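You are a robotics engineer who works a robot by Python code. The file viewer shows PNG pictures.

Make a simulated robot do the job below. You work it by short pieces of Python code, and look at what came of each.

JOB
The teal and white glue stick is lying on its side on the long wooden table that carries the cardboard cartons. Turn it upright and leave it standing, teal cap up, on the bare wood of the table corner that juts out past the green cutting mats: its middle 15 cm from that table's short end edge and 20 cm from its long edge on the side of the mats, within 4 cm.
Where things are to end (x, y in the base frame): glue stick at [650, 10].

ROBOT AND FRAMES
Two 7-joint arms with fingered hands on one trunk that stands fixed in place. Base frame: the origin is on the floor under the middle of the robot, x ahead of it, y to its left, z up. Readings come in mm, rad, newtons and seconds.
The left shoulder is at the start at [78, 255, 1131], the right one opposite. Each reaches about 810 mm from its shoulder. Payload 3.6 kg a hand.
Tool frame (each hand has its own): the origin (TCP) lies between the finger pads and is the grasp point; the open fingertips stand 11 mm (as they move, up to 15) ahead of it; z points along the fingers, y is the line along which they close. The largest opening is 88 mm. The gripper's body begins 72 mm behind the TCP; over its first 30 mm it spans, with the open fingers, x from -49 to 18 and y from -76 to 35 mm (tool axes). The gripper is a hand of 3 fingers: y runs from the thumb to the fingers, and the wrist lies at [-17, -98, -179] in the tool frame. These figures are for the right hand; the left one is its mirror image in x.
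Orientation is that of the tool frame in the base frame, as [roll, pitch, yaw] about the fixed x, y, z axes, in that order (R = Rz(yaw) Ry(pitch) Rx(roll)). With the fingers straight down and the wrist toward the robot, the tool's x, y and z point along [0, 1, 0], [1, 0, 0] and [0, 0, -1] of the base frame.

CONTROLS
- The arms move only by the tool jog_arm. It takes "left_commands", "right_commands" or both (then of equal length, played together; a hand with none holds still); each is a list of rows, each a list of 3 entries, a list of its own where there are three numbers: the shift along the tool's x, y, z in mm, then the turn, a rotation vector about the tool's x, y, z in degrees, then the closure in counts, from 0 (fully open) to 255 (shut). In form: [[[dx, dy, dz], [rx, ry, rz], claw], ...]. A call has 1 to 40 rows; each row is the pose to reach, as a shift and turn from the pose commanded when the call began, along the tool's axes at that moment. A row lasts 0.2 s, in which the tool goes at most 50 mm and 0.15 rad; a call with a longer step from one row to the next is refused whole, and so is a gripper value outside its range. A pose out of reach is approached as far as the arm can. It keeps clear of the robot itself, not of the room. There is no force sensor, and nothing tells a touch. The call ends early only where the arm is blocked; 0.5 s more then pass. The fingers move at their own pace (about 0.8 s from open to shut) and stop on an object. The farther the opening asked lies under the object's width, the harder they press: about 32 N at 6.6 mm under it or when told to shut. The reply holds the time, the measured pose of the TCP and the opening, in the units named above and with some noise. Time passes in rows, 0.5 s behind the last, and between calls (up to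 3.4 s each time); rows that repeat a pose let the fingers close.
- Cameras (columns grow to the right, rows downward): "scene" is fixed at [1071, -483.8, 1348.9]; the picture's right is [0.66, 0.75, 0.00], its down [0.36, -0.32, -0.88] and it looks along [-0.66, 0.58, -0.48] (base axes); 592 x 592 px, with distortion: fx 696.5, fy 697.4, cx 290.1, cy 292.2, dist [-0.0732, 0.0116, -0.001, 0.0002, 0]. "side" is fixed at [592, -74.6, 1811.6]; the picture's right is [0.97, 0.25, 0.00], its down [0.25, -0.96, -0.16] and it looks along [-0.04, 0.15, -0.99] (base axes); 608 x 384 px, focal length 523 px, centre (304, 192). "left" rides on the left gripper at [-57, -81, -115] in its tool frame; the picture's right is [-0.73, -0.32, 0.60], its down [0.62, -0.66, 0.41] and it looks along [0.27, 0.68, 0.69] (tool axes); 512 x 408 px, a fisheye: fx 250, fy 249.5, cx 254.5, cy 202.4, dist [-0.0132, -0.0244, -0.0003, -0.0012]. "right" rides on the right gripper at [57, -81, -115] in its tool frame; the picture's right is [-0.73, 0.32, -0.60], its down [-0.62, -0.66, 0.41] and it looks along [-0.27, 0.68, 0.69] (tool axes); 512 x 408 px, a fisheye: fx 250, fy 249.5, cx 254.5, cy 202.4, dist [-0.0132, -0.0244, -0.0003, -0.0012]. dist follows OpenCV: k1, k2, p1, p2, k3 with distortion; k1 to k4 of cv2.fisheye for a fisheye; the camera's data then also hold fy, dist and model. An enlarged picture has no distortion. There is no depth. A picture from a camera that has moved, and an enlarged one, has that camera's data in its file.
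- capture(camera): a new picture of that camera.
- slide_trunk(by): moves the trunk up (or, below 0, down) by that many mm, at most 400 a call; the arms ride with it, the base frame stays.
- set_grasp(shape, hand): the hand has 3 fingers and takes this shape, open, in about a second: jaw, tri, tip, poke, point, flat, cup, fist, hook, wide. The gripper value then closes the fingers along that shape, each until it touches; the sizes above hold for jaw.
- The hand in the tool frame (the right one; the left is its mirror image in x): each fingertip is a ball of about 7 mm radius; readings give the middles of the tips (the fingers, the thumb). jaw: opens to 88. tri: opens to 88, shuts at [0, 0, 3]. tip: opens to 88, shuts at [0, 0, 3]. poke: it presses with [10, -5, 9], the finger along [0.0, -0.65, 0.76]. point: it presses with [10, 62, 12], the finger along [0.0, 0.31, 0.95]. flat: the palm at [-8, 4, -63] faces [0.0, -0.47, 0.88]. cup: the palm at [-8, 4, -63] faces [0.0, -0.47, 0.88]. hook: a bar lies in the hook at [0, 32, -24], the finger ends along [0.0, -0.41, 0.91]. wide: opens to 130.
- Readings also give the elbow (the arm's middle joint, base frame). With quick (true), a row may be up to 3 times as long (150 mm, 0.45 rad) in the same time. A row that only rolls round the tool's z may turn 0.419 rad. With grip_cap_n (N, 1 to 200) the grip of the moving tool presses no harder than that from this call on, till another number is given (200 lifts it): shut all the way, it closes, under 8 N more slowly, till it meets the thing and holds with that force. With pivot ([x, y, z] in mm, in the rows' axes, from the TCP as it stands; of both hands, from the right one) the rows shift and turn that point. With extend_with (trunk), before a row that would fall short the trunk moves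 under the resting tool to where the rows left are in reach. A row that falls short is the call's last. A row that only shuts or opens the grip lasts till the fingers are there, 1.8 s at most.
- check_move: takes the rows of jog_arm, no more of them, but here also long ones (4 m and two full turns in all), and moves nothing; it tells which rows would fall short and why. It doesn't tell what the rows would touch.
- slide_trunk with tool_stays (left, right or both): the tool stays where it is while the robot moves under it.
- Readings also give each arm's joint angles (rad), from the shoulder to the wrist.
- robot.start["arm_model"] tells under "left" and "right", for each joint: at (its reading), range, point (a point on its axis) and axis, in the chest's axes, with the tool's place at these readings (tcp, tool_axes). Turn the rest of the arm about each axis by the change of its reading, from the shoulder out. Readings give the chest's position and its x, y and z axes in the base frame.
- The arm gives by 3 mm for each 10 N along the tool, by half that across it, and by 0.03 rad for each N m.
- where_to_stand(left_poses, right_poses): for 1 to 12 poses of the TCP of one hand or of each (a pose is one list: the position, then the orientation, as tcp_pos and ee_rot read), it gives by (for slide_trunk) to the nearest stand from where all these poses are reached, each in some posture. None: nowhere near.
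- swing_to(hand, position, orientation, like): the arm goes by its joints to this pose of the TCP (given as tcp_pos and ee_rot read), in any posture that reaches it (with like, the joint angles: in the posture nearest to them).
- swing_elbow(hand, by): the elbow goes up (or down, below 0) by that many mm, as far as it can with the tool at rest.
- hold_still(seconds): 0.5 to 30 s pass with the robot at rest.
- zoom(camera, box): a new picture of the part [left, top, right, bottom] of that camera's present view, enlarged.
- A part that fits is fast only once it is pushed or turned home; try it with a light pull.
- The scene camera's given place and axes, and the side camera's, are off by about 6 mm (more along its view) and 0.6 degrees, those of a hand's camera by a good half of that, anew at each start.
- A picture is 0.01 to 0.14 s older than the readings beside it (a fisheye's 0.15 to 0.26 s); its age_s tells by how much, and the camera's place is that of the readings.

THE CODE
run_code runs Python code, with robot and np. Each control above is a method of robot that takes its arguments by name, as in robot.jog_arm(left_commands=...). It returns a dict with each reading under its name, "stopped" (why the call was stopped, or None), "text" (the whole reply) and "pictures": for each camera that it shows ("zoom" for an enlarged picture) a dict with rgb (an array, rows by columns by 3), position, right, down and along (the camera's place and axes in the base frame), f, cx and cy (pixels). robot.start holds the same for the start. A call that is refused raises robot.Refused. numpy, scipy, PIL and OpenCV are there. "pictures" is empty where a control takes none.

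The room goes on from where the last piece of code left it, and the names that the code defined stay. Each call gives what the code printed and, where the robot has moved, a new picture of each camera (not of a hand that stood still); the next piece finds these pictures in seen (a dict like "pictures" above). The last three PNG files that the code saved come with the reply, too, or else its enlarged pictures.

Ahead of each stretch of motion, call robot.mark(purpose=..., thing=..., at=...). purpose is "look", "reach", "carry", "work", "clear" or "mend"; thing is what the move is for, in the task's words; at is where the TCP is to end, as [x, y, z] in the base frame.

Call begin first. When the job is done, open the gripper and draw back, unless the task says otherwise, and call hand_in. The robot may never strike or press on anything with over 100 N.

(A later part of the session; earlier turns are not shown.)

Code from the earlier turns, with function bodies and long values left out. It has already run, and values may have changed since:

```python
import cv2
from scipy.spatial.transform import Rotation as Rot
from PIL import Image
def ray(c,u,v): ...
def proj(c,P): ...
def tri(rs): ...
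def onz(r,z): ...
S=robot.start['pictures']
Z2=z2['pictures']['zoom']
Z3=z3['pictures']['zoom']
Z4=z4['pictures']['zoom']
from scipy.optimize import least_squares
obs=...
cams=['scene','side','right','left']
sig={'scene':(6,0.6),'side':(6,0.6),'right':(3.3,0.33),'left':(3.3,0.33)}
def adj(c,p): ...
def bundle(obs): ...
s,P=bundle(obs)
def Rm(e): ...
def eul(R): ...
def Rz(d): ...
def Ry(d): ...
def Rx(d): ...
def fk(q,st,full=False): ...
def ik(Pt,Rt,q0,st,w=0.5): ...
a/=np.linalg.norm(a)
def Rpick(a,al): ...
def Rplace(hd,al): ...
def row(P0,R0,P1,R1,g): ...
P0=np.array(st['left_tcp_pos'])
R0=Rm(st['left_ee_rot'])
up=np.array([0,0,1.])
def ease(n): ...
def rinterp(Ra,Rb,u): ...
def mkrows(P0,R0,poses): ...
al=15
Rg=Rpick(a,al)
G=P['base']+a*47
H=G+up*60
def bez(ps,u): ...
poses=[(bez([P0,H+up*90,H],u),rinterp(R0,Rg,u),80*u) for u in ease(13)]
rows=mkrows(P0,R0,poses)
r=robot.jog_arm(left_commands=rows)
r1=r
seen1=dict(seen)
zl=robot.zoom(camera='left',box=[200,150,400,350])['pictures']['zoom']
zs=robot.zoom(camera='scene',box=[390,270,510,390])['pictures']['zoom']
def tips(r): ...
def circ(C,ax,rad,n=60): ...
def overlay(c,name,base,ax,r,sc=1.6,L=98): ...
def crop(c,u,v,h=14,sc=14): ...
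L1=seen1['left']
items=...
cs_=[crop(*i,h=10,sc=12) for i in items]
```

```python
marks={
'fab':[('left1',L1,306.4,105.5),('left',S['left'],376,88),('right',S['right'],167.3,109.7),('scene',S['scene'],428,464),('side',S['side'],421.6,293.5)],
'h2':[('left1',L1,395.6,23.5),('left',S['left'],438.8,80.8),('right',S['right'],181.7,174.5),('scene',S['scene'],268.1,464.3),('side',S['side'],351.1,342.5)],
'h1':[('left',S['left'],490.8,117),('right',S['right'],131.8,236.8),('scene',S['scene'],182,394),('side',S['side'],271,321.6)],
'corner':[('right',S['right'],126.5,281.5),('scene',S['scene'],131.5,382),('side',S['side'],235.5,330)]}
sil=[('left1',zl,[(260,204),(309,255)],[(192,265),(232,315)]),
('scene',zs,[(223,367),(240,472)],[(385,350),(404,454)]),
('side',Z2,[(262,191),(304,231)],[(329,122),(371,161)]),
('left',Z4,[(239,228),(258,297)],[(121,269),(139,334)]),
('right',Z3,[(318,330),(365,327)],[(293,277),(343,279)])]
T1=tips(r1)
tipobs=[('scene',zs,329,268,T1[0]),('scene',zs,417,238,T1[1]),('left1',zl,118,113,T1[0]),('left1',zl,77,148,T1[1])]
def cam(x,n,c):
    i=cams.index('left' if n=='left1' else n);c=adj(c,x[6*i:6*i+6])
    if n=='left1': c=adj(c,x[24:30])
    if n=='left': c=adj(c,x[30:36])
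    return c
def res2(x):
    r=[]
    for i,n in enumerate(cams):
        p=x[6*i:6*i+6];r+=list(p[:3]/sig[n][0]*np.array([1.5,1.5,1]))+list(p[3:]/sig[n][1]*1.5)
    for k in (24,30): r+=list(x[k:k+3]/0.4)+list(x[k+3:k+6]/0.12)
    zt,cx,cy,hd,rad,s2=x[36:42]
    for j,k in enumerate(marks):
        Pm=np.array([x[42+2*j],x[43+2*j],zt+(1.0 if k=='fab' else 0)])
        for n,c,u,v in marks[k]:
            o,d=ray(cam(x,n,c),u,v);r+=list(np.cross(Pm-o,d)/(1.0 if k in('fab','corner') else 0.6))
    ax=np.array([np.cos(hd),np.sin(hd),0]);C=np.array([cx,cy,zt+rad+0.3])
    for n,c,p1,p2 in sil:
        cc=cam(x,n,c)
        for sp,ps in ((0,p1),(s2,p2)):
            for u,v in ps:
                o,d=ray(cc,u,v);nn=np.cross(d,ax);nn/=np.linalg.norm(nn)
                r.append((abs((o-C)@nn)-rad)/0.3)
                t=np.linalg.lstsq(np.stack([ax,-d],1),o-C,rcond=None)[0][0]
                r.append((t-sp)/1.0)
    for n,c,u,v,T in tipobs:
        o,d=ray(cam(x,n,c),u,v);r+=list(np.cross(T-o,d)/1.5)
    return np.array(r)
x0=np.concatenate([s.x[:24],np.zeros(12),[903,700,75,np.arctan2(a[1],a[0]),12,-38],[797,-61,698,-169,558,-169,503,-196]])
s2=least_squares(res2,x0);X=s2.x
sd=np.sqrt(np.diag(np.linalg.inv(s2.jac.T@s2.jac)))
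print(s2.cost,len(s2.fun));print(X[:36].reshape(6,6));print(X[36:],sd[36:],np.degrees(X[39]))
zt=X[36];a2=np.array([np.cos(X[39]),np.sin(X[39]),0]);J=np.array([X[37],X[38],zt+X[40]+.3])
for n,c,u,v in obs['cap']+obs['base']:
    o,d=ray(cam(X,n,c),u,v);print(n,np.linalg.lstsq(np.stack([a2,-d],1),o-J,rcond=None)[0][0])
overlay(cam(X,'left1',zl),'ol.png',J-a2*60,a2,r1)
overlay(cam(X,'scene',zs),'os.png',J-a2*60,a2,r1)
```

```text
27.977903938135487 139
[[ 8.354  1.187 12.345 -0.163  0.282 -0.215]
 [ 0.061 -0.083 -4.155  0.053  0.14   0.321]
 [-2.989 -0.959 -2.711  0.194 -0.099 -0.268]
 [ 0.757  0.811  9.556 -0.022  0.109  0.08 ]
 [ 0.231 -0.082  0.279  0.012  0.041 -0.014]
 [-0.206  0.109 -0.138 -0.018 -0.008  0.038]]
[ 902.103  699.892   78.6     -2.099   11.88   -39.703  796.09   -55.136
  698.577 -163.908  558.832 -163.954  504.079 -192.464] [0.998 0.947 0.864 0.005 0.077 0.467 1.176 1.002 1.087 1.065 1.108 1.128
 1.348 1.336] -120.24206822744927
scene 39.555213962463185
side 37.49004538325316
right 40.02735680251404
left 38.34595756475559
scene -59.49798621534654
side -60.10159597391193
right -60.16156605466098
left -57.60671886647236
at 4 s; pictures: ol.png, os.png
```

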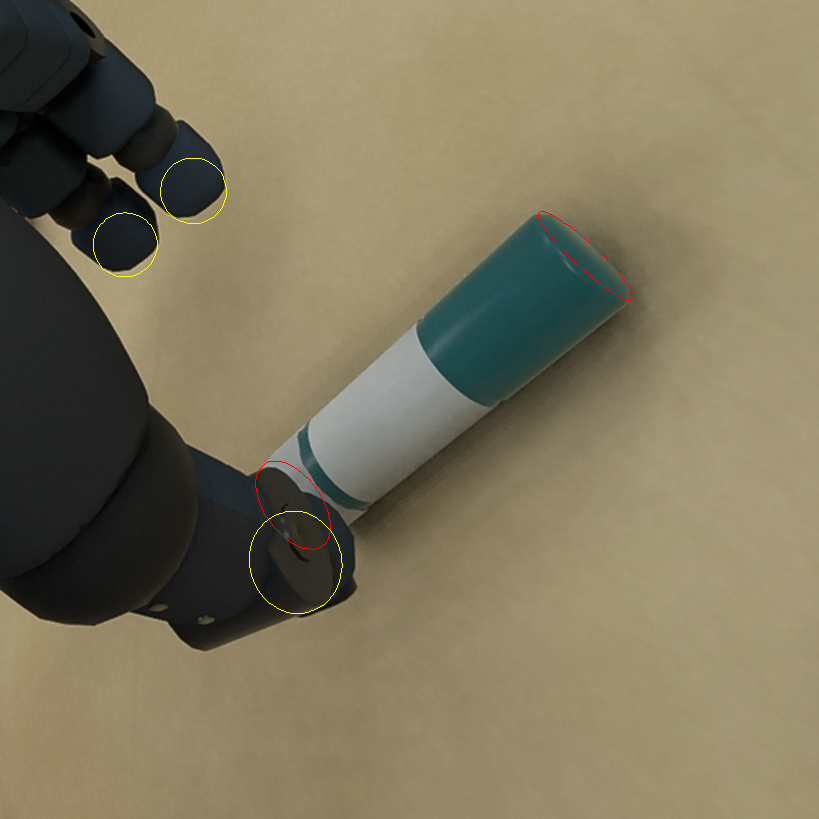

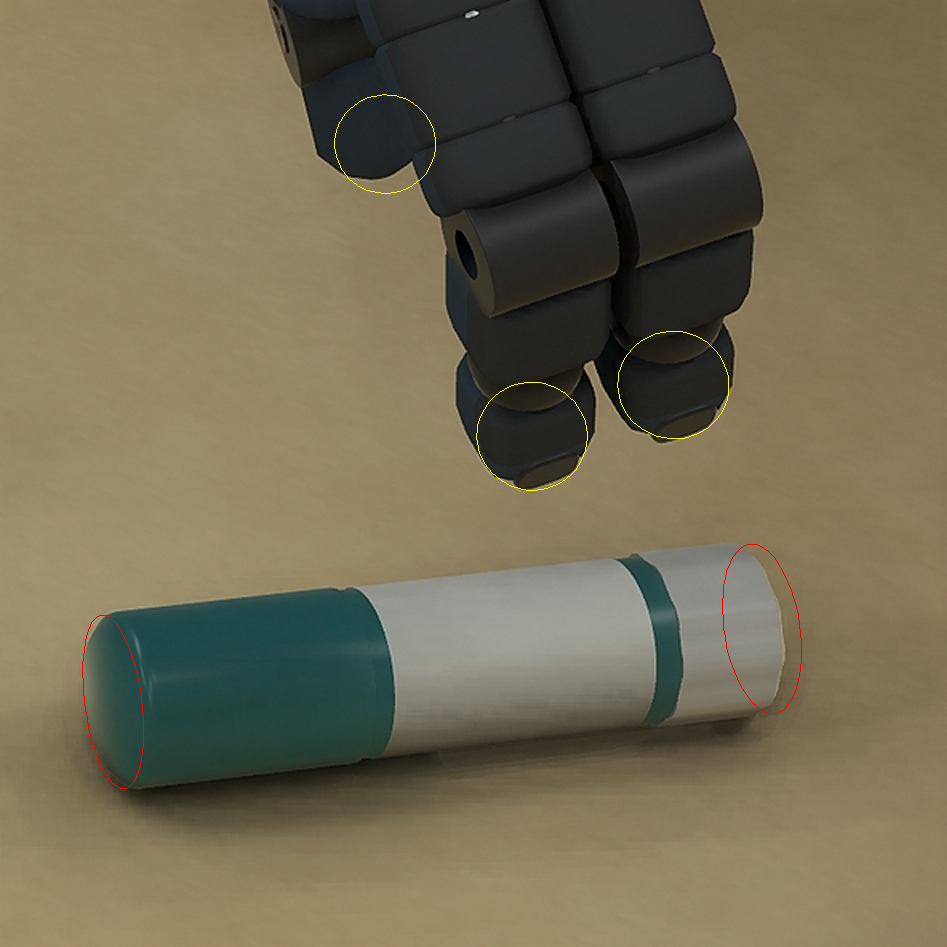

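```python
Rg2=Rpick(a2,al)
G2=J-a2*13;G2[2]=916.5
print(G2)
poses=[(bez([H,G2+up*25,G2],u),rinterp(Rg,Rg2,u),80+25*u) for u in ease(6)]
poses+=[(G2,Rg2,105),(G2,Rg2,255)]
rows=mkrows(H,Rg,poses)
robot.mark(purpose='reach',thing='glue stick',at=[float(v) for v in G2])
r2=robot.jog_arm(left_commands=rows,grip_cap_n=14);print(r2['text'])
zl2=robot.zoom(camera='left',box=[200,130,420,350])['pictures']['zoom']
zs2=robot.zoom(camera='scene',box=[390,280,510,400])['pictures']['zoom']
```

```text
[706.44  89.83 916.5 ]
rows 8 max step [np.float64(16.71501651042958), 0.0012775808282570811]
clock: 7.2
left_tcp_pos: [704.9, 90.8, 916.6]
left_ee_rot: [-3.138, -0.268, 1.045]
left_width: 19.2
left_shape: jaw
left_fingertips: [[-10.6, 15.6, 3.6], [9.8, 14.9, 2.9], [-0.3, -19.0, 2.3]]
left_joint angles: [1.504, 0.241, -1.272, 1.1, 0.845, -1.129, 0.267]
left_elbow: [382.8, 304.9, 1069.4]
right_tcp_pos: [520.4, -235.1, 1113.5]
right_ee_rot: [-3.138, -0.001, 1.571]
right_width: 87.4
right_shape: jaw
right_fingertips: [[9.9, 50.8, 3.5], [-9.8, 51.1, 3.4], [0.9, -50.9, 0.8]]
right_joint angles: [1.468, 0.672, -0.641, 1.983, 1.007, -2.019, 0.85]
right_elbow: [330.8, -433.4, 1091.0]
left joints allow a turn about the tool's z of: [0.698, -1.396]
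trunk travel left (down, up): [-275.0, 482.0]
chest position: [64.4, -0.3, 1132.8]
chest axes: [[0.9879, 0.0001, -0.1554], [0.0, 1.0, 0.0005], [0.1554, -0.0005, 0.9879]]
at 7 s; pictures: scene, left, side, 027_zoom.png, 028_zoom.png
```

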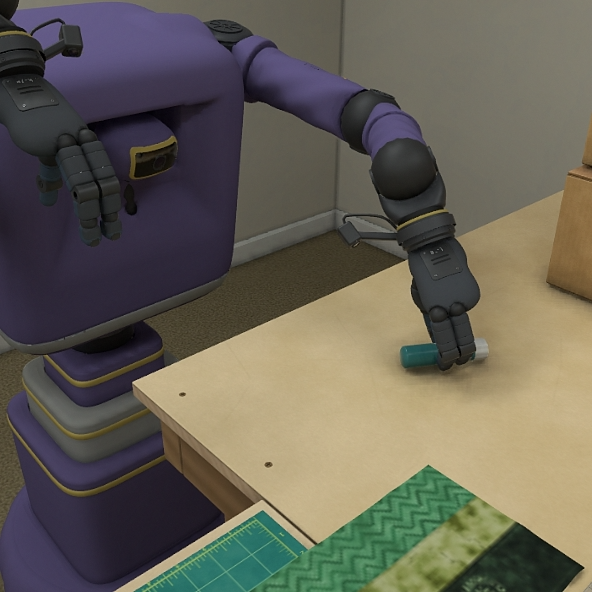

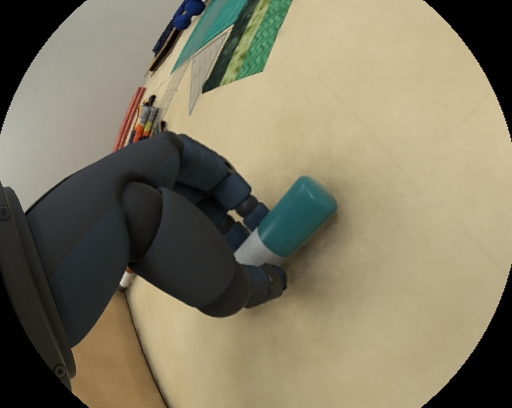

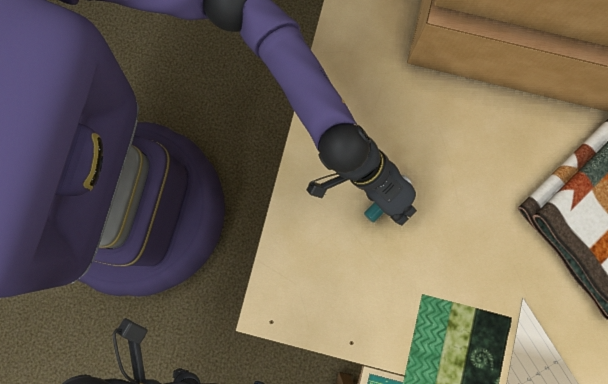

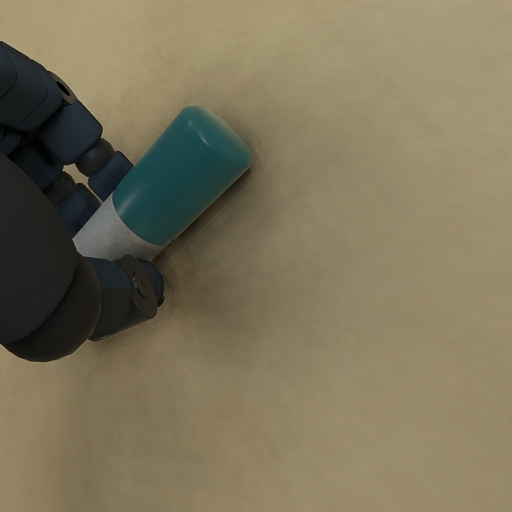

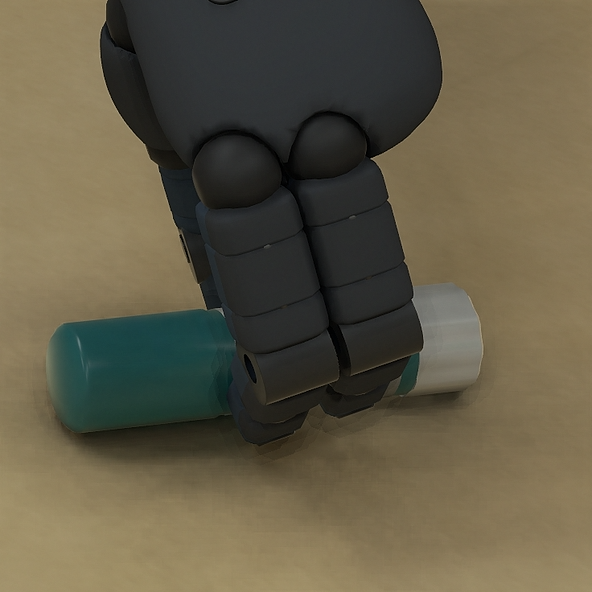

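```python
hd=-72
Rp=Rplace(hd,al)
TH=np.array([652,9,902+45+30.])
n=21;t=np.arange(1,n+1)/n
sm=lambda x:(lambda y:y*y*(3-2*y))(np.clip(x,0,1))
poses=[(bez([G2,G2+up*130,TH+up*60,TH],sm(u)),rinterp(Rg2,Rp,sm((u-0.08)/0.92)),255) for u in t]
# clearances in my model
q=np.array(r2['left_joint angles'])
for p,R,g in poses:
    q,e=ik(p,R,q,r2);pts=fk(q,r2,True)[2]
    ax=R@(Rg2.T@a2);low=p[2]-45*ax[2]-12*np.sqrt(max(0,1-ax[2]**2))
    print(p,round(low-902,1),round((p+R@[49,0,-72])[2]-902,1),pts[3],pts[5],round(e,1))
rows=mkrows(G2,Rg2,poses)
print(robot.check_move(left_commands=rows)['text'])
```

```text
[706.433  89.82  919.051] 5.1 99.3 [ 384.745  297.419 1072.663] [ 606.692  113.055 1096.306] 0.0
[706.336  89.676 926.168] 12.1 106.4 [ 385.325  297.735 1076.034] [ 606.607  113.088 1103.407] 0.0
[705.957  89.114 936.834] 22.0 116.5 [ 385.746  299.597 1080.034] [ 606.406  115.261 1113.79 ] 0.0
[705.059  87.78  949.856] 33.2 128.2 [ 385.814  303.044 1083.761] [ 605.804  119.667 1126.035] 0.0
[703.416  85.34  963.993] 44.8 140.2 [ 385.458  307.653 1086.526] [ 604.408  125.556 1138.599] 0.0
[700.869  81.559 978.063] 55.8 151.1 [ 384.606  313.121 1087.591] [ 601.854  132.214 1149.927] 0.0
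[697.36   76.348 991.032] 65.1 159.7 [ 383.174  319.216 1086.263] [ 597.872  138.995 1158.617] 0.0
[ 692.941   69.788 1002.072] 72.3 165.1 [ 381.056  325.679 1081.99 ] [ 592.329  145.342 1163.551] 0.0
[ 687.779   62.123 1010.595] 76.8 166.6 [ 378.116  332.154 1074.437] [ 585.251  150.81  1163.988] 0.0
[ 682.129   53.735 1016.268] 78.8 164.0 [ 374.2    338.161 1063.537] [ 576.83   155.077 1159.614] 0.0
[ 676.311   45.096 1019.006] 78.1 157.6 [ 369.145  343.132 1049.478] [ 567.399  157.962 1150.556] 0.0
[ 670.661   36.708 1018.95 ] 75.2 147.6 [ 362.808  346.479 1032.668] [ 557.398  159.429 1137.342] 0.0
[ 665.499   29.043 1016.432] 70.5 135.0 [ 355.092  347.687 1013.714] [ 547.323  159.583 1120.83 ] 0.0
[ 661.08    22.482 1011.933] 64.5 120.5 [345.992 346.435 993.455] [ 537.664  158.646 1102.115] 0.0
[ 657.571   17.271 1006.037] 57.7 105.2 [335.691 342.728 972.986] [ 528.855  156.925 1082.417] 0.0
[655.024  13.49  999.391] 50.8 90.0 [324.662 336.99  953.586] [ 521.226  154.766 1062.982] 0.0
[653.381  11.051 992.66 ] 44.2 75.9 [313.685 330.036 936.489] [ 514.977  152.506 1045.   ] 0.0
[652.483   9.717 986.491] 38.5 63.8 [303.732 322.935 922.63 ] [ 510.184  150.436 1029.549] 0.0
[652.104   9.155 981.487] 34.0 54.5 [295.762 316.801 912.53 ] [ 506.823  148.782 1017.573] 0.0
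[652.007   9.01  978.179] 31.0 48.4 [290.569 312.611 906.385] [ 504.825  147.708 1009.884] 0.0
[652.   9. 977.] 30.0 46.3 [288.736 311.101 904.296] [ 504.152  147.329 1007.181] 0.0
rows 21 max step [np.float64(14.790254469487948), 0.134826129327862]
every row is in reach
left fingertips at the last pose, as now bent (base frame): [[667.0, 9.0, 987.0], [665.0, 14.0, 968.0], [633.0, 2.0, 977.0]]
at 7 s; pictures: scene, side
```

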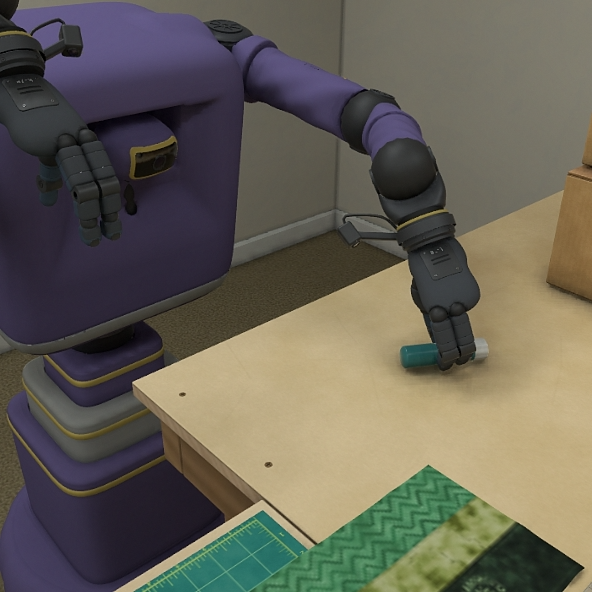

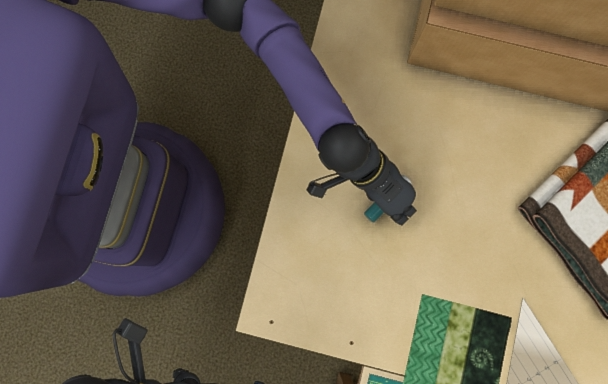

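```python
robot.mark(purpose='carry',thing='glue stick',at=[652,9,947])
r3=robot.jog_arm(left_commands=rows);print(r3['text'])
zl3=robot.zoom(camera='left',box=[200,150,370,320])['pictures']['zoom']
u,v=proj(cam(X,'scene',S['scene']),TH)[0]
zs3=robot.zoom(camera='scene',box=[int(u-70),int(v-60),int(u+70),int(v+80)])['pictures']['zoom']
u,v=proj(cam(X,'side',S['side']),TH)[0]
zd3=robot.zoom(camera='side',box=[int(u-50),int(v-32),int(u+51),int(v+32)])['pictures']['zoom']
```

```text
clock: 11.8
left_tcp_pos: [648.8, 8.6, 977.7]
left_ee_rot: [3.133, 1.309, 1.882]
left_width: 0.0
left_shape: jaw
left_fingertips: [[-10.7, 1.8, 2.4], [10.5, 1.3, 2.1], [0.0, -3.0, 1.1]]
left_joint angles: [0.834, 0.269, -0.674, 1.653, 0.393, -0.661, 1.655]
left_elbow: [290.4, 319.9, 910.5]
right_tcp_pos: [520.4, -235.1, 1113.5]
right_ee_rot: [-3.138, -0.001, 1.571]
right_width: 87.4
right_shape: jaw
right_fingertips: [[9.9, 50.8, 3.5], [-9.8, 51.1, 3.4], [0.9, -50.9, 0.8]]
right_joint angles: [1.464, 0.674, -0.642, 1.983, 1.005, -2.016, 0.85]
right_elbow: [328.2, -436.7, 1090.6]
left joints allow a turn about the tool's z of: [2.094, -2.618]
trunk travel left (down, up): [-275.0, 482.0]
chest position: [62.4, 0.1, 1132.7]
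chest axes: [[0.988, 0.0001, -0.1543], [0.0, 1.0, 0.0005], [0.1543, -0.0005, 0.988]]
at 12 s; pictures: scene, left, side, 033_zoom.png, 034_zoom.png, 035_zoom.png
```

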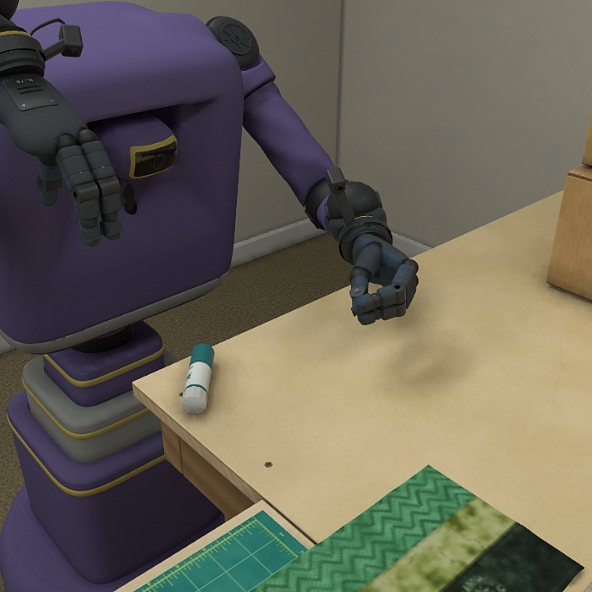

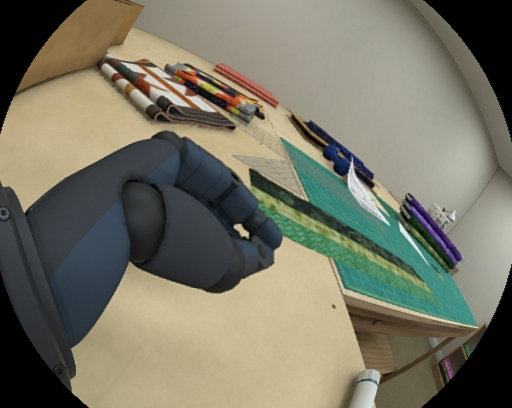

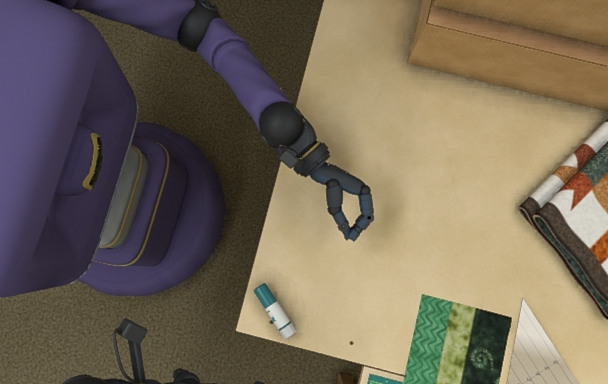

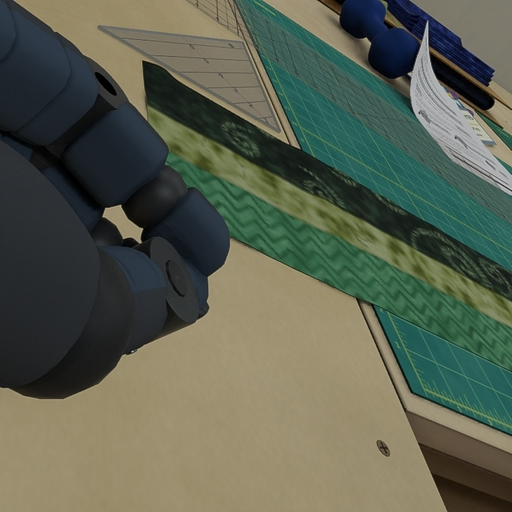

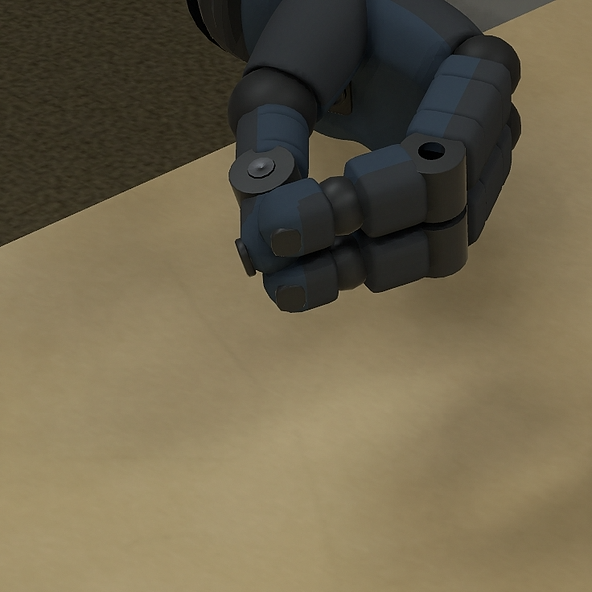

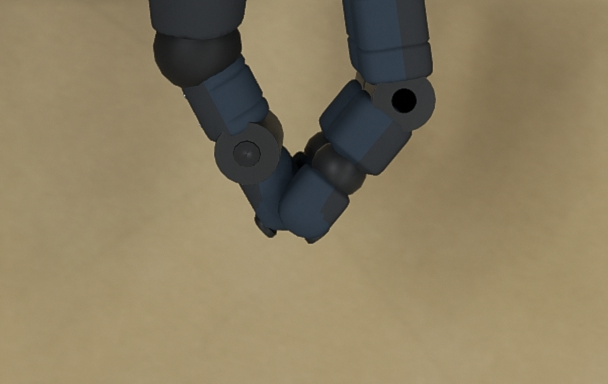

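```python
seen3=dict(seen)
c1=robot.capture(camera='side');c2=robot.capture(camera='scene')
print(c1['text'])
zs4=robot.zoom(camera='scene',box=[130,320,250,440])['pictures']['zoom']
zd4=robot.zoom(camera='side',box=[205,268,340,353])['pictures']['zoom']
zr4=robot.capture(camera='right')['pictures']['right']
Image.fromarray(zs4['rgb']).save('a.png');Image.fromarray(zd4['rgb']).save('b.png');Image.fromarray(zr4['rgb']).save('c.png')
```

```text
taken
at 12 s; pictures: a.png, b.png, c.png
```

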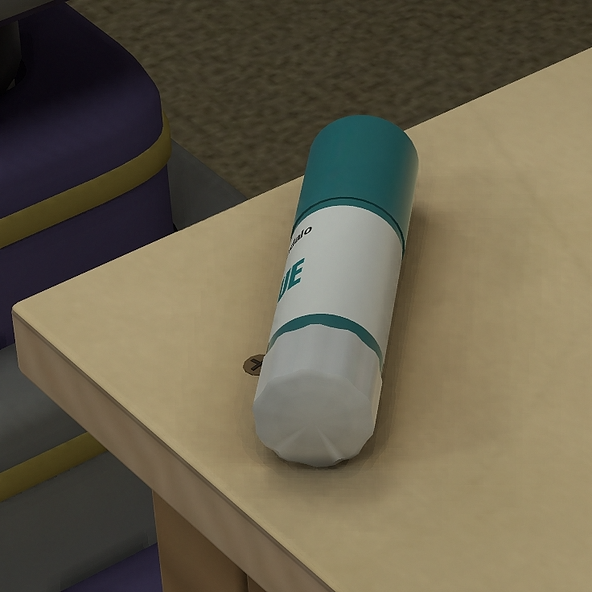

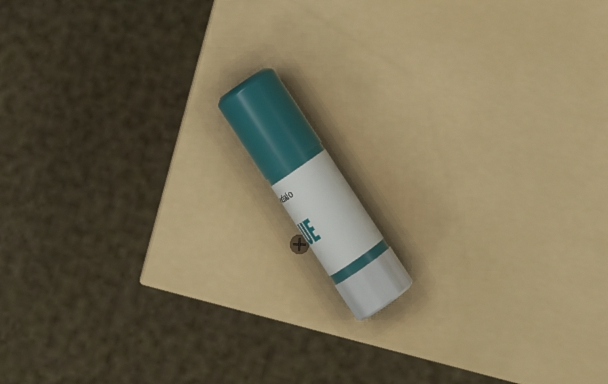

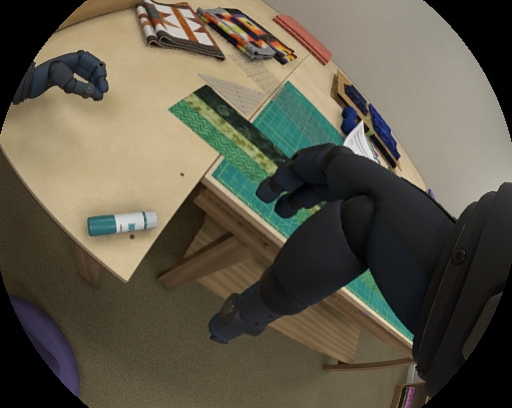

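```python
d=np.abs(seen3['side']['rgb'].astype(int)-c1['pictures']['side']['rgb'].astype(int))[275:345,245:305];print('diff',d.max(),d.mean())
def tealc(im,box):
    l,t,rr,b=box;p=im[t:b,l:rr].astype(int);m=(p[...,1]-p[...,0]>25)&(p[...,2]-p[...,0]>20)
    ys,xs=np.nonzero(m);return xs.mean()+l,ys.mean()+t,len(xs)
print(tealc(seen3['scene']['rgb'],(170,335,225,420)),tealc(c2['pictures']['scene']['rgb'],(170,335,225,420)))
def big(c,box,sc,name,gam=0.6):
    l,t,rr,b=box;im=(255*(c['rgb'][t:b,l:rr]/255.)**gam).astype(np.uint8)
    Image.fromarray(cv2.resize(im,None,fx=sc,fy=sc,interpolation=cv2.INTER_CUBIC)).save(name)
big(zl2,(0,60,300,360),3,'a.png')
big(zs2,(30,200,500,480),2,'b.png')
big(zd3,(130,0,460,260),3,'c.png')
```

```text
diff 4 0.8233333333333334
(np.float64(200.68992248062017), np.float64(356.4186046511628), 387) (np.float64(200.6769230769231), np.float64(356.64358974358976), 390)
at 12 s; pictures: a.png, b.png, c.png
```

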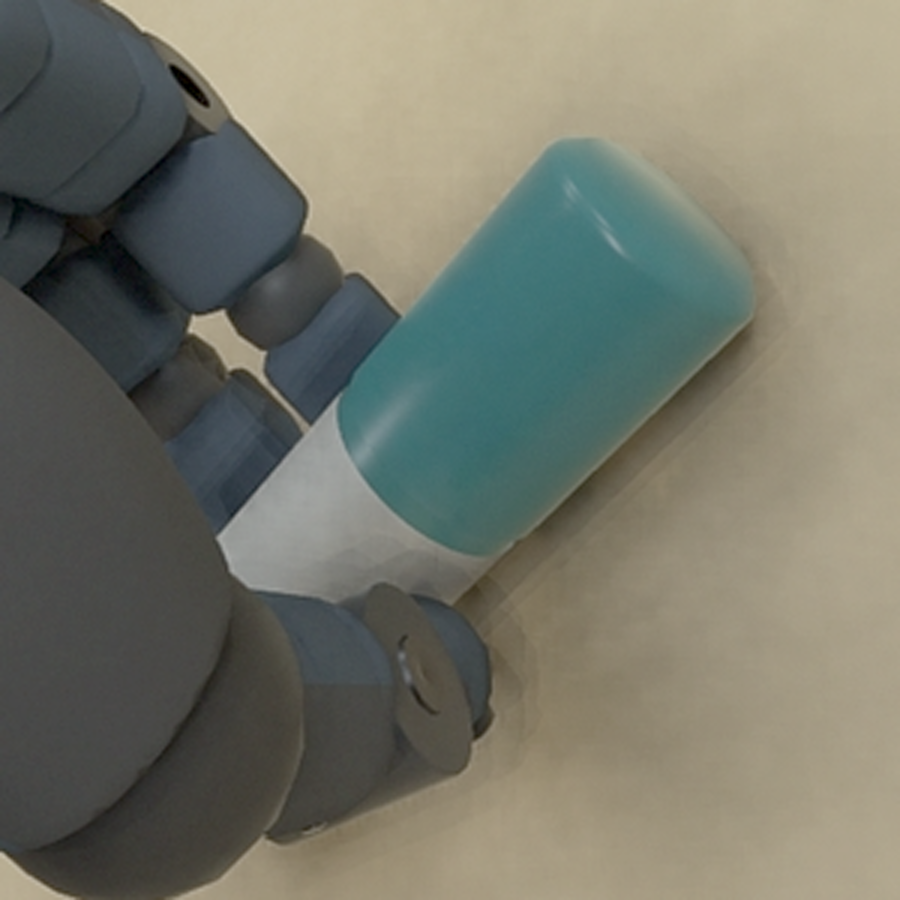

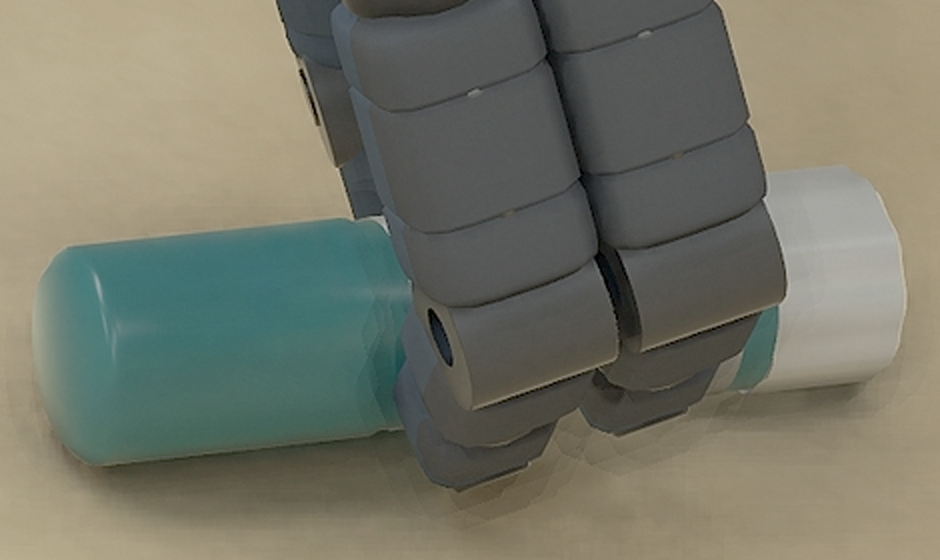

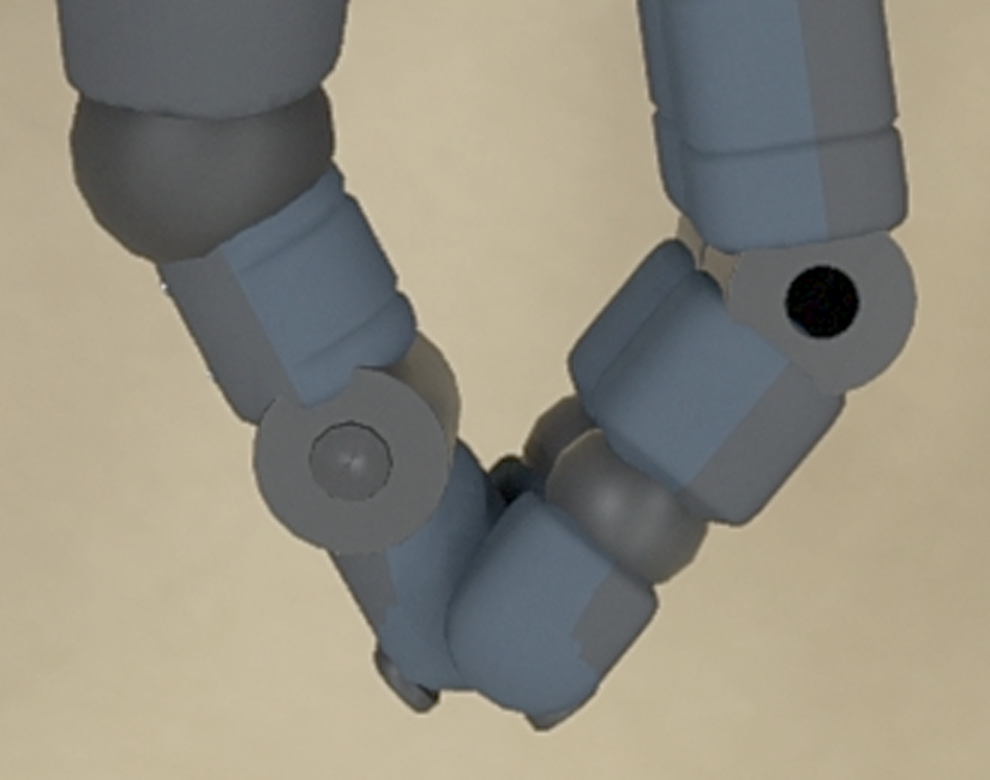

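```python
def camX(n,c):
    return adj(c,X[6*cams.index(n):6*cams.index(n)+6])
def fitcyl(views,C0,ax0,flat=None):
    # views: (camera,[(u,v,radius,axial pos or None)])
    u1=np.cross(ax0,[0.1,0.2,0.9] if abs(ax0[2])<0.7 else [1,0,0]);u1/=np.linalg.norm(u1);u2=np.cross(ax0,u1)
    def un(x):
        ax=ax0+x[3]*u1+x[4]*u2;return C0+x[:3],ax/np.linalg.norm(ax)
    def res(x):
        C,ax=un(x);r=[]
        for c,ps in views:
            for u,v,rad,sp in ps:
                o,d=ray(c,u,v);nn=np.cross(d,ax);nn/=np.linalg.norm(nn)
                r.append((abs((o-C)@nn)-rad)/0.3)
                if sp is not None: r.append(np.linalg.lstsq(np.stack([ax,-d],1),o-C,rcond=None)[0][0]-sp)
        if flat is not None: r+=[ax[2]/0.003,(C[2]-flat)/1.0]
        return np.array(r)
    o=least_squares(res,np.zeros(5));return un(o.x)+(o.fun,)
C,ax,f=fitcyl([(camX('left',zl2),[(181.7,110,12.3,None),(113.3,193.3,11.9,0),(72.7,240,11.9,None),(250.7,166.7,12.3,None),(166.7,244.3,11.9,0),(151.7,261.7,11.9,None)]),
 (camX('scene',zs2),[(70,323,12.3,None),(202.5,309.5,12.3,None),(445,283.5,12,None),(85,433,12.3,None),(215,418.5,12.3,None),(460,391,12,None)])],J,a2)
print(C,ax,f)
Rm2=Rm(r2['left_ee_rot']);Ct=Rm2.T@(C-r2['left_tcp_pos']);at=Rm2.T@ax
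print('tool',Ct,at)
for tp in r2['left_fingertips']:
    w=np.array(tp)-Ct;w-=at*(w@at);print(w,np.linalg.norm(w),(Rm2@w))
zr5=robot.zoom(camera='right',box=[80,180,170,270])['pictures']['zoom']
```

```text
[695.295  80.017 913.55 ] [-0.511 -0.86  -0.002] [ 0.145 -0.501  0.006  0.129  0.193 -1.199 -0.006  0.868  0.715  0.316
  1.558  0.539  0.557  1.46 ]
tool [-14.45   -2.898  -0.795] [-0.965 -0.011 -0.263]
[-1.05  18.441  3.06 ] 18.722529741314887 [15.848 -9.41  -3.293]
[ 0.546 17.52  -2.76 ] 17.74425909833741 [15.067 -8.961  2.745]
[  0.37  -16.264  -0.658] 16.281042864184936 [-13.981   8.306   0.788]
at 12 s; pictures: 042_zoom.png
```

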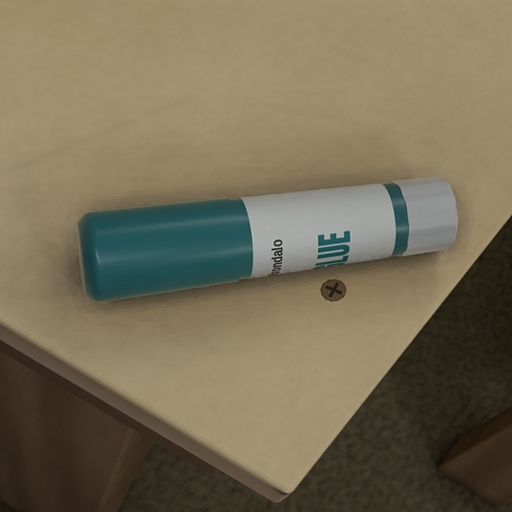

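```python
views=[(camX('side',zd4),[(272,185,11.9,0),(326,150,11.9,0),(329,277,11.9,-39.7),(384,240,11.9,-39.7),(220,106,12.3,None),(275,73,12.3,None)]),
(camX('scene',zs4),[(296,226,11.9,None),(403,250,11.9,None),(272,335,11.9,None),(384,358,11.9,None),(308,160,12.3,None),(418,175,12.3,None)]),
(camX('right',zr5),[(243,198,11.9,0),(252,277,11.9,0),(384,184,11.9,-39.7),(394,256,11.9,-39.7),(97,212,12.3,None),(105,301,12.3,None)])]
Jn,an,f=fitcyl(views,np.array([548,-133,914.]),np.array([-.7,.7,0])/np.hypot(.7,.7));print(Jn,an,f)
Jn,an,f=fitcyl(views,np.array([548,-133,914.]),np.array([-.7,.7,0])/np.hypot(.7,.7),flat=914.2);print(Jn,an,f)
print('screw',tri([ray(camX('side',zd4),299,244),ray(camX('scene',zs4),256,364),ray(camX('right',zr5),333,290)]))
zw=robot.zoom(camera='side',box=[240,85,400,250])['pictures']['zoom']
zw2=robot.zoom(camera='scene',box=[285,155,445,335])['pictures']['zoom']
print(zw['f'],zw2['f'],np.array(r3['left_tcp_pos'])+Rm(r3['left_ee_rot'])@[17,-98,-179])
```

```text
[ 553.365 -137.227  913.479] [-0.746  0.665 -0.01 ] [-0.157  1.301  0.087  0.754  2.094  1.234 -0.317  0.909 -0.28  -2.333
 -0.499  0.807 -1.045  0.835  0.371  0.793  0.079 -1.102 -0.75  -1.083
 -0.391 -0.777 -0.28  -1.235 -0.397 -0.467]
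[ 553.383 -137.236  913.55 ] [-0.747  0.665 -0.001] [-0.166  1.333  0.087  0.766  2.216  1.252 -0.414  0.906 -0.403 -2.249
 -0.611  0.882 -0.84   0.663  0.05   1.053 -0.01  -1.032 -0.675 -1.083
 -0.059 -0.803 -0.546 -1.338 -0.853 -0.096 -0.262 -0.65 ]
screw (array([ 559.444, -165.045,  902.958]), [np.float64(0.4961173435588929), np.float64(0.14208713246325455), np.float64(0.6152636644278636)])
1217.5 2282.0 [ 500.007  146.126 1007.388]
at 12 s; pictures: 043_zoom.png, 044_zoom.png
```

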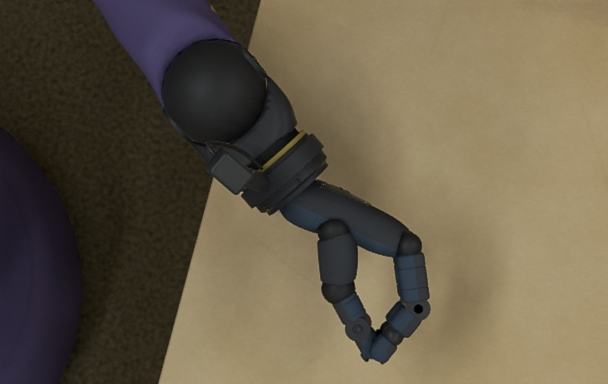

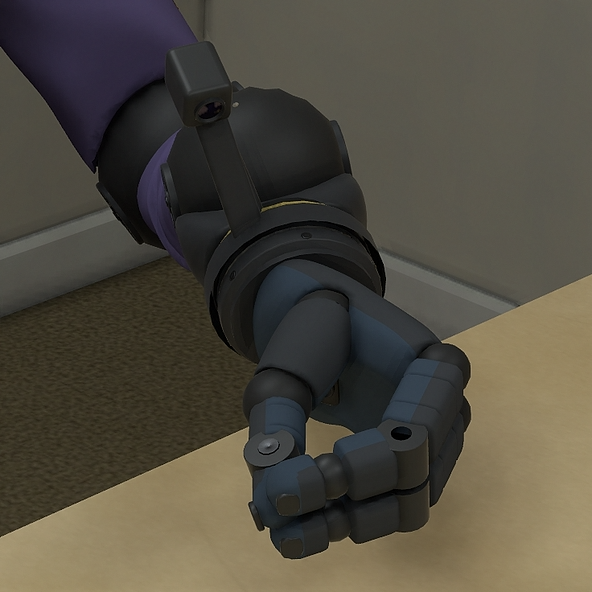

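```python
am=robot.start['arm_model']['right'];rng=np.array(am['range'])
an[2]=0;an/=np.linalg.norm(an)
al=5
def RpickR(a,al):
    z=np.array([0,0,-1.]);return np.stack([a,np.cross(z,a),z],1)@Ry(-al)
def RplaceR(hd,al):
    z=Rz(hd)@np.array([1.,0,0]);return np.stack([up,np.cross(z,up),z],1)@Ry(-al)
RgR=RpickR(an,al);GR=Jn-an*2;GR[2]=914.5
print(RgR.T@an,RplaceR(60,al).T@up)
PR0=np.array(r3['right_tcp_pos']);RR0=Rm(r3['right_ee_rot'])
q=np.array(r3['right_joint angles'])
for u in np.linspace(0,1,8): q,e=ik(PR0+(GR-PR0)*u,rinterp(RR0,RgR,u),q,r3)
qg=q;print(qg,e,fk(qg,r3,True)[2][3],fk(qg,r3,True)[2][5])
T=np.array([652,9,902+56.])
for hd in (55,65,75,90,105):
    q=qg
    for u in np.linspace(0,1,10): q,e=ik(GR+(T-GR)*u,rinterp(RgR,RplaceR(hd,al),u),q,r3)
    pts=fk(q,r3,True)[2];print(hd,q,round(e,1),pts[3],pts[5],np.degrees(Rot.from_matrix(RplaceR(hd,al)@RgR.T).magnitude()))
    rows=[row(PR0,RR0,GR+up*40,RgR,0),row(PR0,RR0,GR,RgR,0),row(PR0,RR0,np.array([640,-10,935.]),RgR,0),row(PR0,RR0,T+up*20,RplaceR(hd,al),0),row(PR0,RR0,T,RplaceR(hd,al),0)]
    print(robot.check_move(right_commands=rows)['text'])
```

```text
[ 0.996 -0.    -0.087] [ 0.996  0.    -0.087]
[ 1.104  0.599 -0.846  1.812  1.    -1.346  0.047] 0.0002914386769068593 [ 309.199 -412.297  989.874] [ 490.629 -212.327 1094.157]
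55 [ 0.479 -0.391 -0.154  1.595  0.012 -0.503  1.194] 0.0 [ 197.667 -131.343  868.475] [468.838 -82.084 956.897] 116.2038325893248
every row is in reach
right fingertips at the last pose, as now bent (base frame): [[696.0, -17.0, 968.0], [695.0, -18.0, 948.0], [611.0, 39.0, 958.0]]
65 [ 0.554 -0.208 -0.231  1.565  0.355 -0.553  1.102] 0.0 [ 223.227 -183.282  862.221] [ 487.436 -112.506  956.895] 110.8685095816494
every row is in reach
right fingertips at the last pose, as now bent (base frame): [[700.0, -9.0, 968.0], [700.0, -10.0, 948.0], [607.0, 32.0, 958.0]]
75 [ 0.648 -0.044 -0.322  1.491  0.728 -0.561  0.968] 0.0 [ 250.743 -231.491  870.192] [ 511.033 -139.236  956.893] 105.97701244555698
every row is in reach
right fingertips at the last pose, as now bent (base frame): [[703.0, 0.0, 968.0], [702.0, -2.0, 948.0], [603.0, 24.0, 958.0]]
90 [ 0.803  0.085 -0.412  1.295  1.336 -0.644  0.569] 0.0 [ 288.294 -269.15   898.799] [ 554.197 -170.667  956.888] 99.63148730664685
every row is in reach
right fingertips at the last pose, as now bent (base frame): [[703.0, 13.0, 968.0], [703.0, 12.0, 948.0], [601.0, 10.0, 958.0]]
105 [ 0.968  0.054 -0.374  0.972  1.667 -0.934  0.208] 0.0 [ 324.095 -260.659  936.804] [ 604.023 -189.856  956.886] 94.70593425052134
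every row is in reach
right fingertips at the last pose, as now bent (base frame): [[701.0, 26.0, 968.0], [701.0, 25.0, 948.0], [603.0, -3.0, 958.0]]
at 12 s; pictures: scene, side
```

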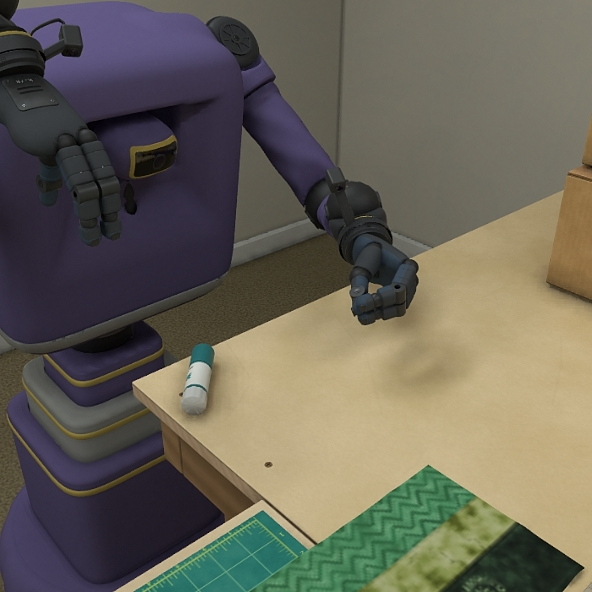

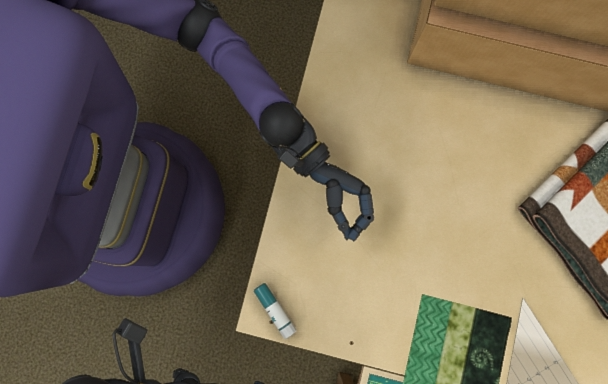

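```python
HR=GR+up*35
n=12;E=ease(n)
posesR=[(bez([PR0,HR+up*80,HR],u),rinterp(RR0,RgR,u),110*u) for u in E]
PL1=np.array([540,220,1070.]);RL1=Rz(25)@Rp@Ry(20)
posesL=[(TH+(PL1-TH)*u,rinterp(Rp,RL1,u),255*(1-sm(2*u))) for u in E]
rowsR=mkrows(PR0,RR0,posesR);rowsL=mkrows(TH,Rp,posesL)
ck=robot.check_move(left_commands=rowsL,right_commands=rowsR);print(ck['text'])
if 'every row is in reach' in ck['text'] and 'short' not in ck['text']:
    robot.mark(purpose='mend',thing='glue stick',at=[float(v) for v in GR])
    r4=robot.jog_arm(left_commands=rowsL,right_commands=rowsR);print(r4['text']);print(HR,eul(RgR))
    zr6=robot.zoom(camera='right',box=[130,150,330,350])['pictures']['zoom']
    zs6=robot.zoom(camera='scene',box=[130,305,250,425])['pictures']['zoom']
```

```text
rows 12 max step [np.float64(25.327267152711585), 0.10490557420175077]
rows 12 max step [np.float64(31.746729159867296), 0.06898484077761913]
every row is in reach
left fingertips at the last pose, as now bent (base frame): [[545.0, 216.0, 1078.0], [537.0, 225.0, 1061.0], [537.0, 218.0, 1070.0]]
right fingertips at the last pose, as now bent (base frame): [[582.0, -94.0, 946.0], [597.0, -107.0, 948.0], [521.0, -176.0, 949.0]]
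clock: 15.4
left_tcp_pos: [536.9, 219.8, 1069.4]
left_ee_rot: [-3.136, 0.959, 2.324]
left_width: 82.5
left_shape: jaw
left_fingertips: [[-10.0, 50.7, 2.8], [10.3, 51.6, 2.9], [0.2, -51.6, 1.3]]
left_joint angles: [0.84, 0.705, -0.361, 2.375, 0.485, -1.625, 1.859]
left_elbow: [253.0, 449.5, 957.8]
right_tcp_pos: [553.9, -137.8, 949.3]
right_ee_rot: [-3.141, 0.095, 2.416]
right_width: 50.2
right_shape: jaw
right_fingertips: [[10.5, 31.7, 2.9], [-10.1, 32.5, 3.1], [-0.4, -32.7, 3.2]]
right_joint angles: [1.257, 0.649, -0.946, 1.84, 1.096, -1.339, 0.122]
right_elbow: [316.9, -423.2, 1028.2]
left joints allow a turn about the tool's z of: [1.396, -1.047]
right joints allow a turn about the tool's z of: [2.793, -2.967]
trunk travel left (down, up): [-275.0, 482.0]
chest position: [62.4, -0.6, 1132.4]
chest axes: [[0.988, 0.0, -0.1543], [0.0, 1.0, -0.0002], [0.1543, 0.0002, 0.988]]
[ 554.876 -138.567  949.5  ] [3.142 0.087 2.414]
at 15 s; pictures: scene, right, left, side, 053_zoom.png, 054_zoom.png
```

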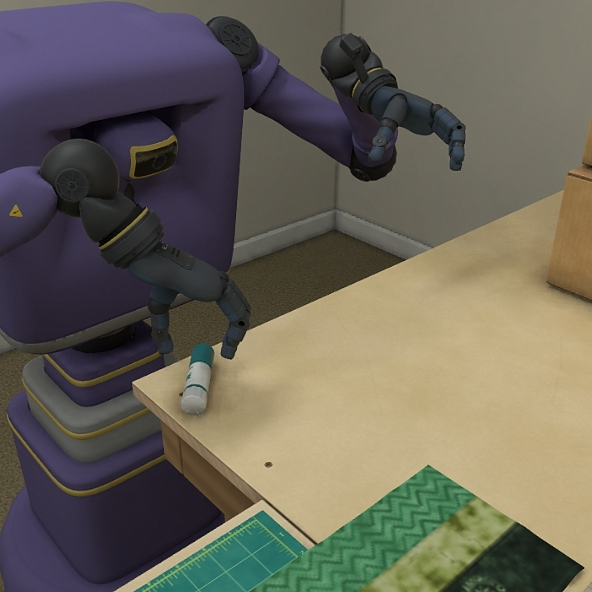

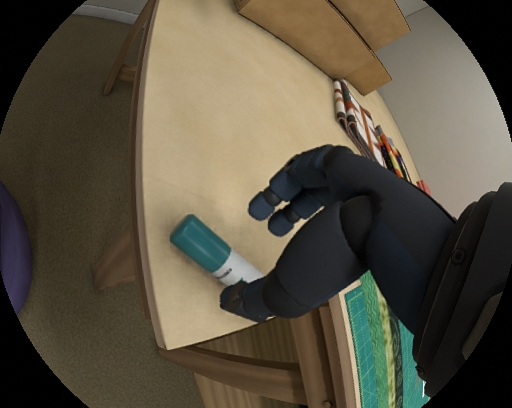

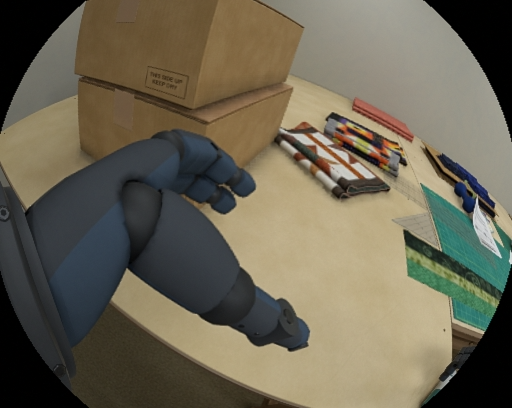

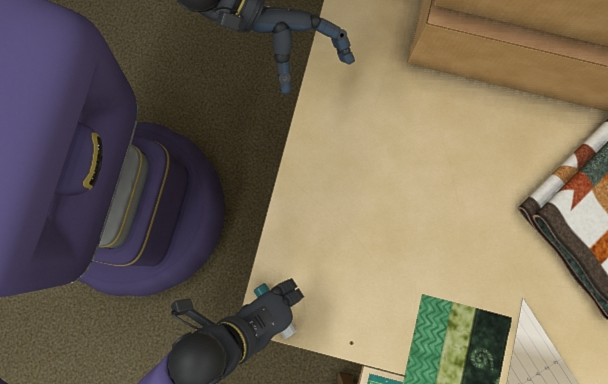

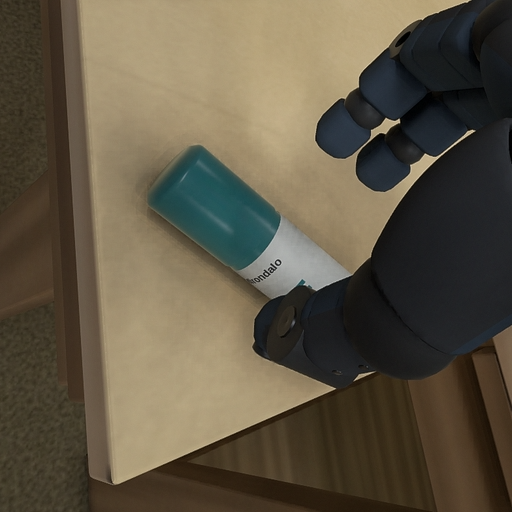

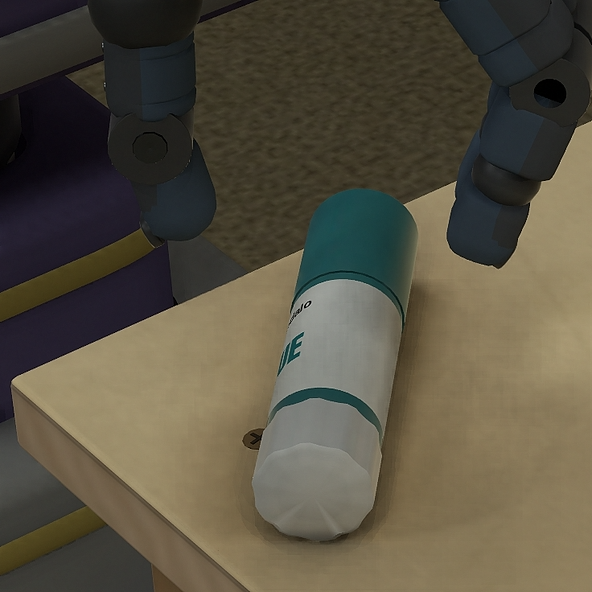

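```python
def tipsR(r): return np.array(r['right_tcp_pos'])+np.array(r['right_fingertips'])@Rm(r['right_ee_rot']).T
def overlay2(c,name,Jc,ax,T,sc=1.7):
    im=cv2.resize((255*(c['rgb']/255.)**0.7).astype(np.uint8),None,fx=sc,fy=sc,interpolation=cv2.INTER_CUBIC)
    for d,rad in ((-57.5,12),(-39.7,11.9),(0,11.9),(36,12.3)):
        cv2.polylines(im,[np.round((proj(c,circ(Jc+ax*d,ax,rad))+.5)*sc-.5).astype(np.int32)],True,(255,0,0),1)
    for t in T:
        d=t-c['position'];d/=np.linalg.norm(d)
        cv2.polylines(im,[np.round((proj(c,circ(t,d,7))+.5)*sc-.5).astype(np.int32)],True,(255,255,0),1)
    Image.fromarray(im).save(name)
overlay2(camX('right',zr6),'a.png',Jn,an,tipsR(r4))
overlay2(camX('scene',zs6),'b.png',Jn,an,tipsR(r4))
```

```text
at 15 s; pictures: a.png, b.png
```

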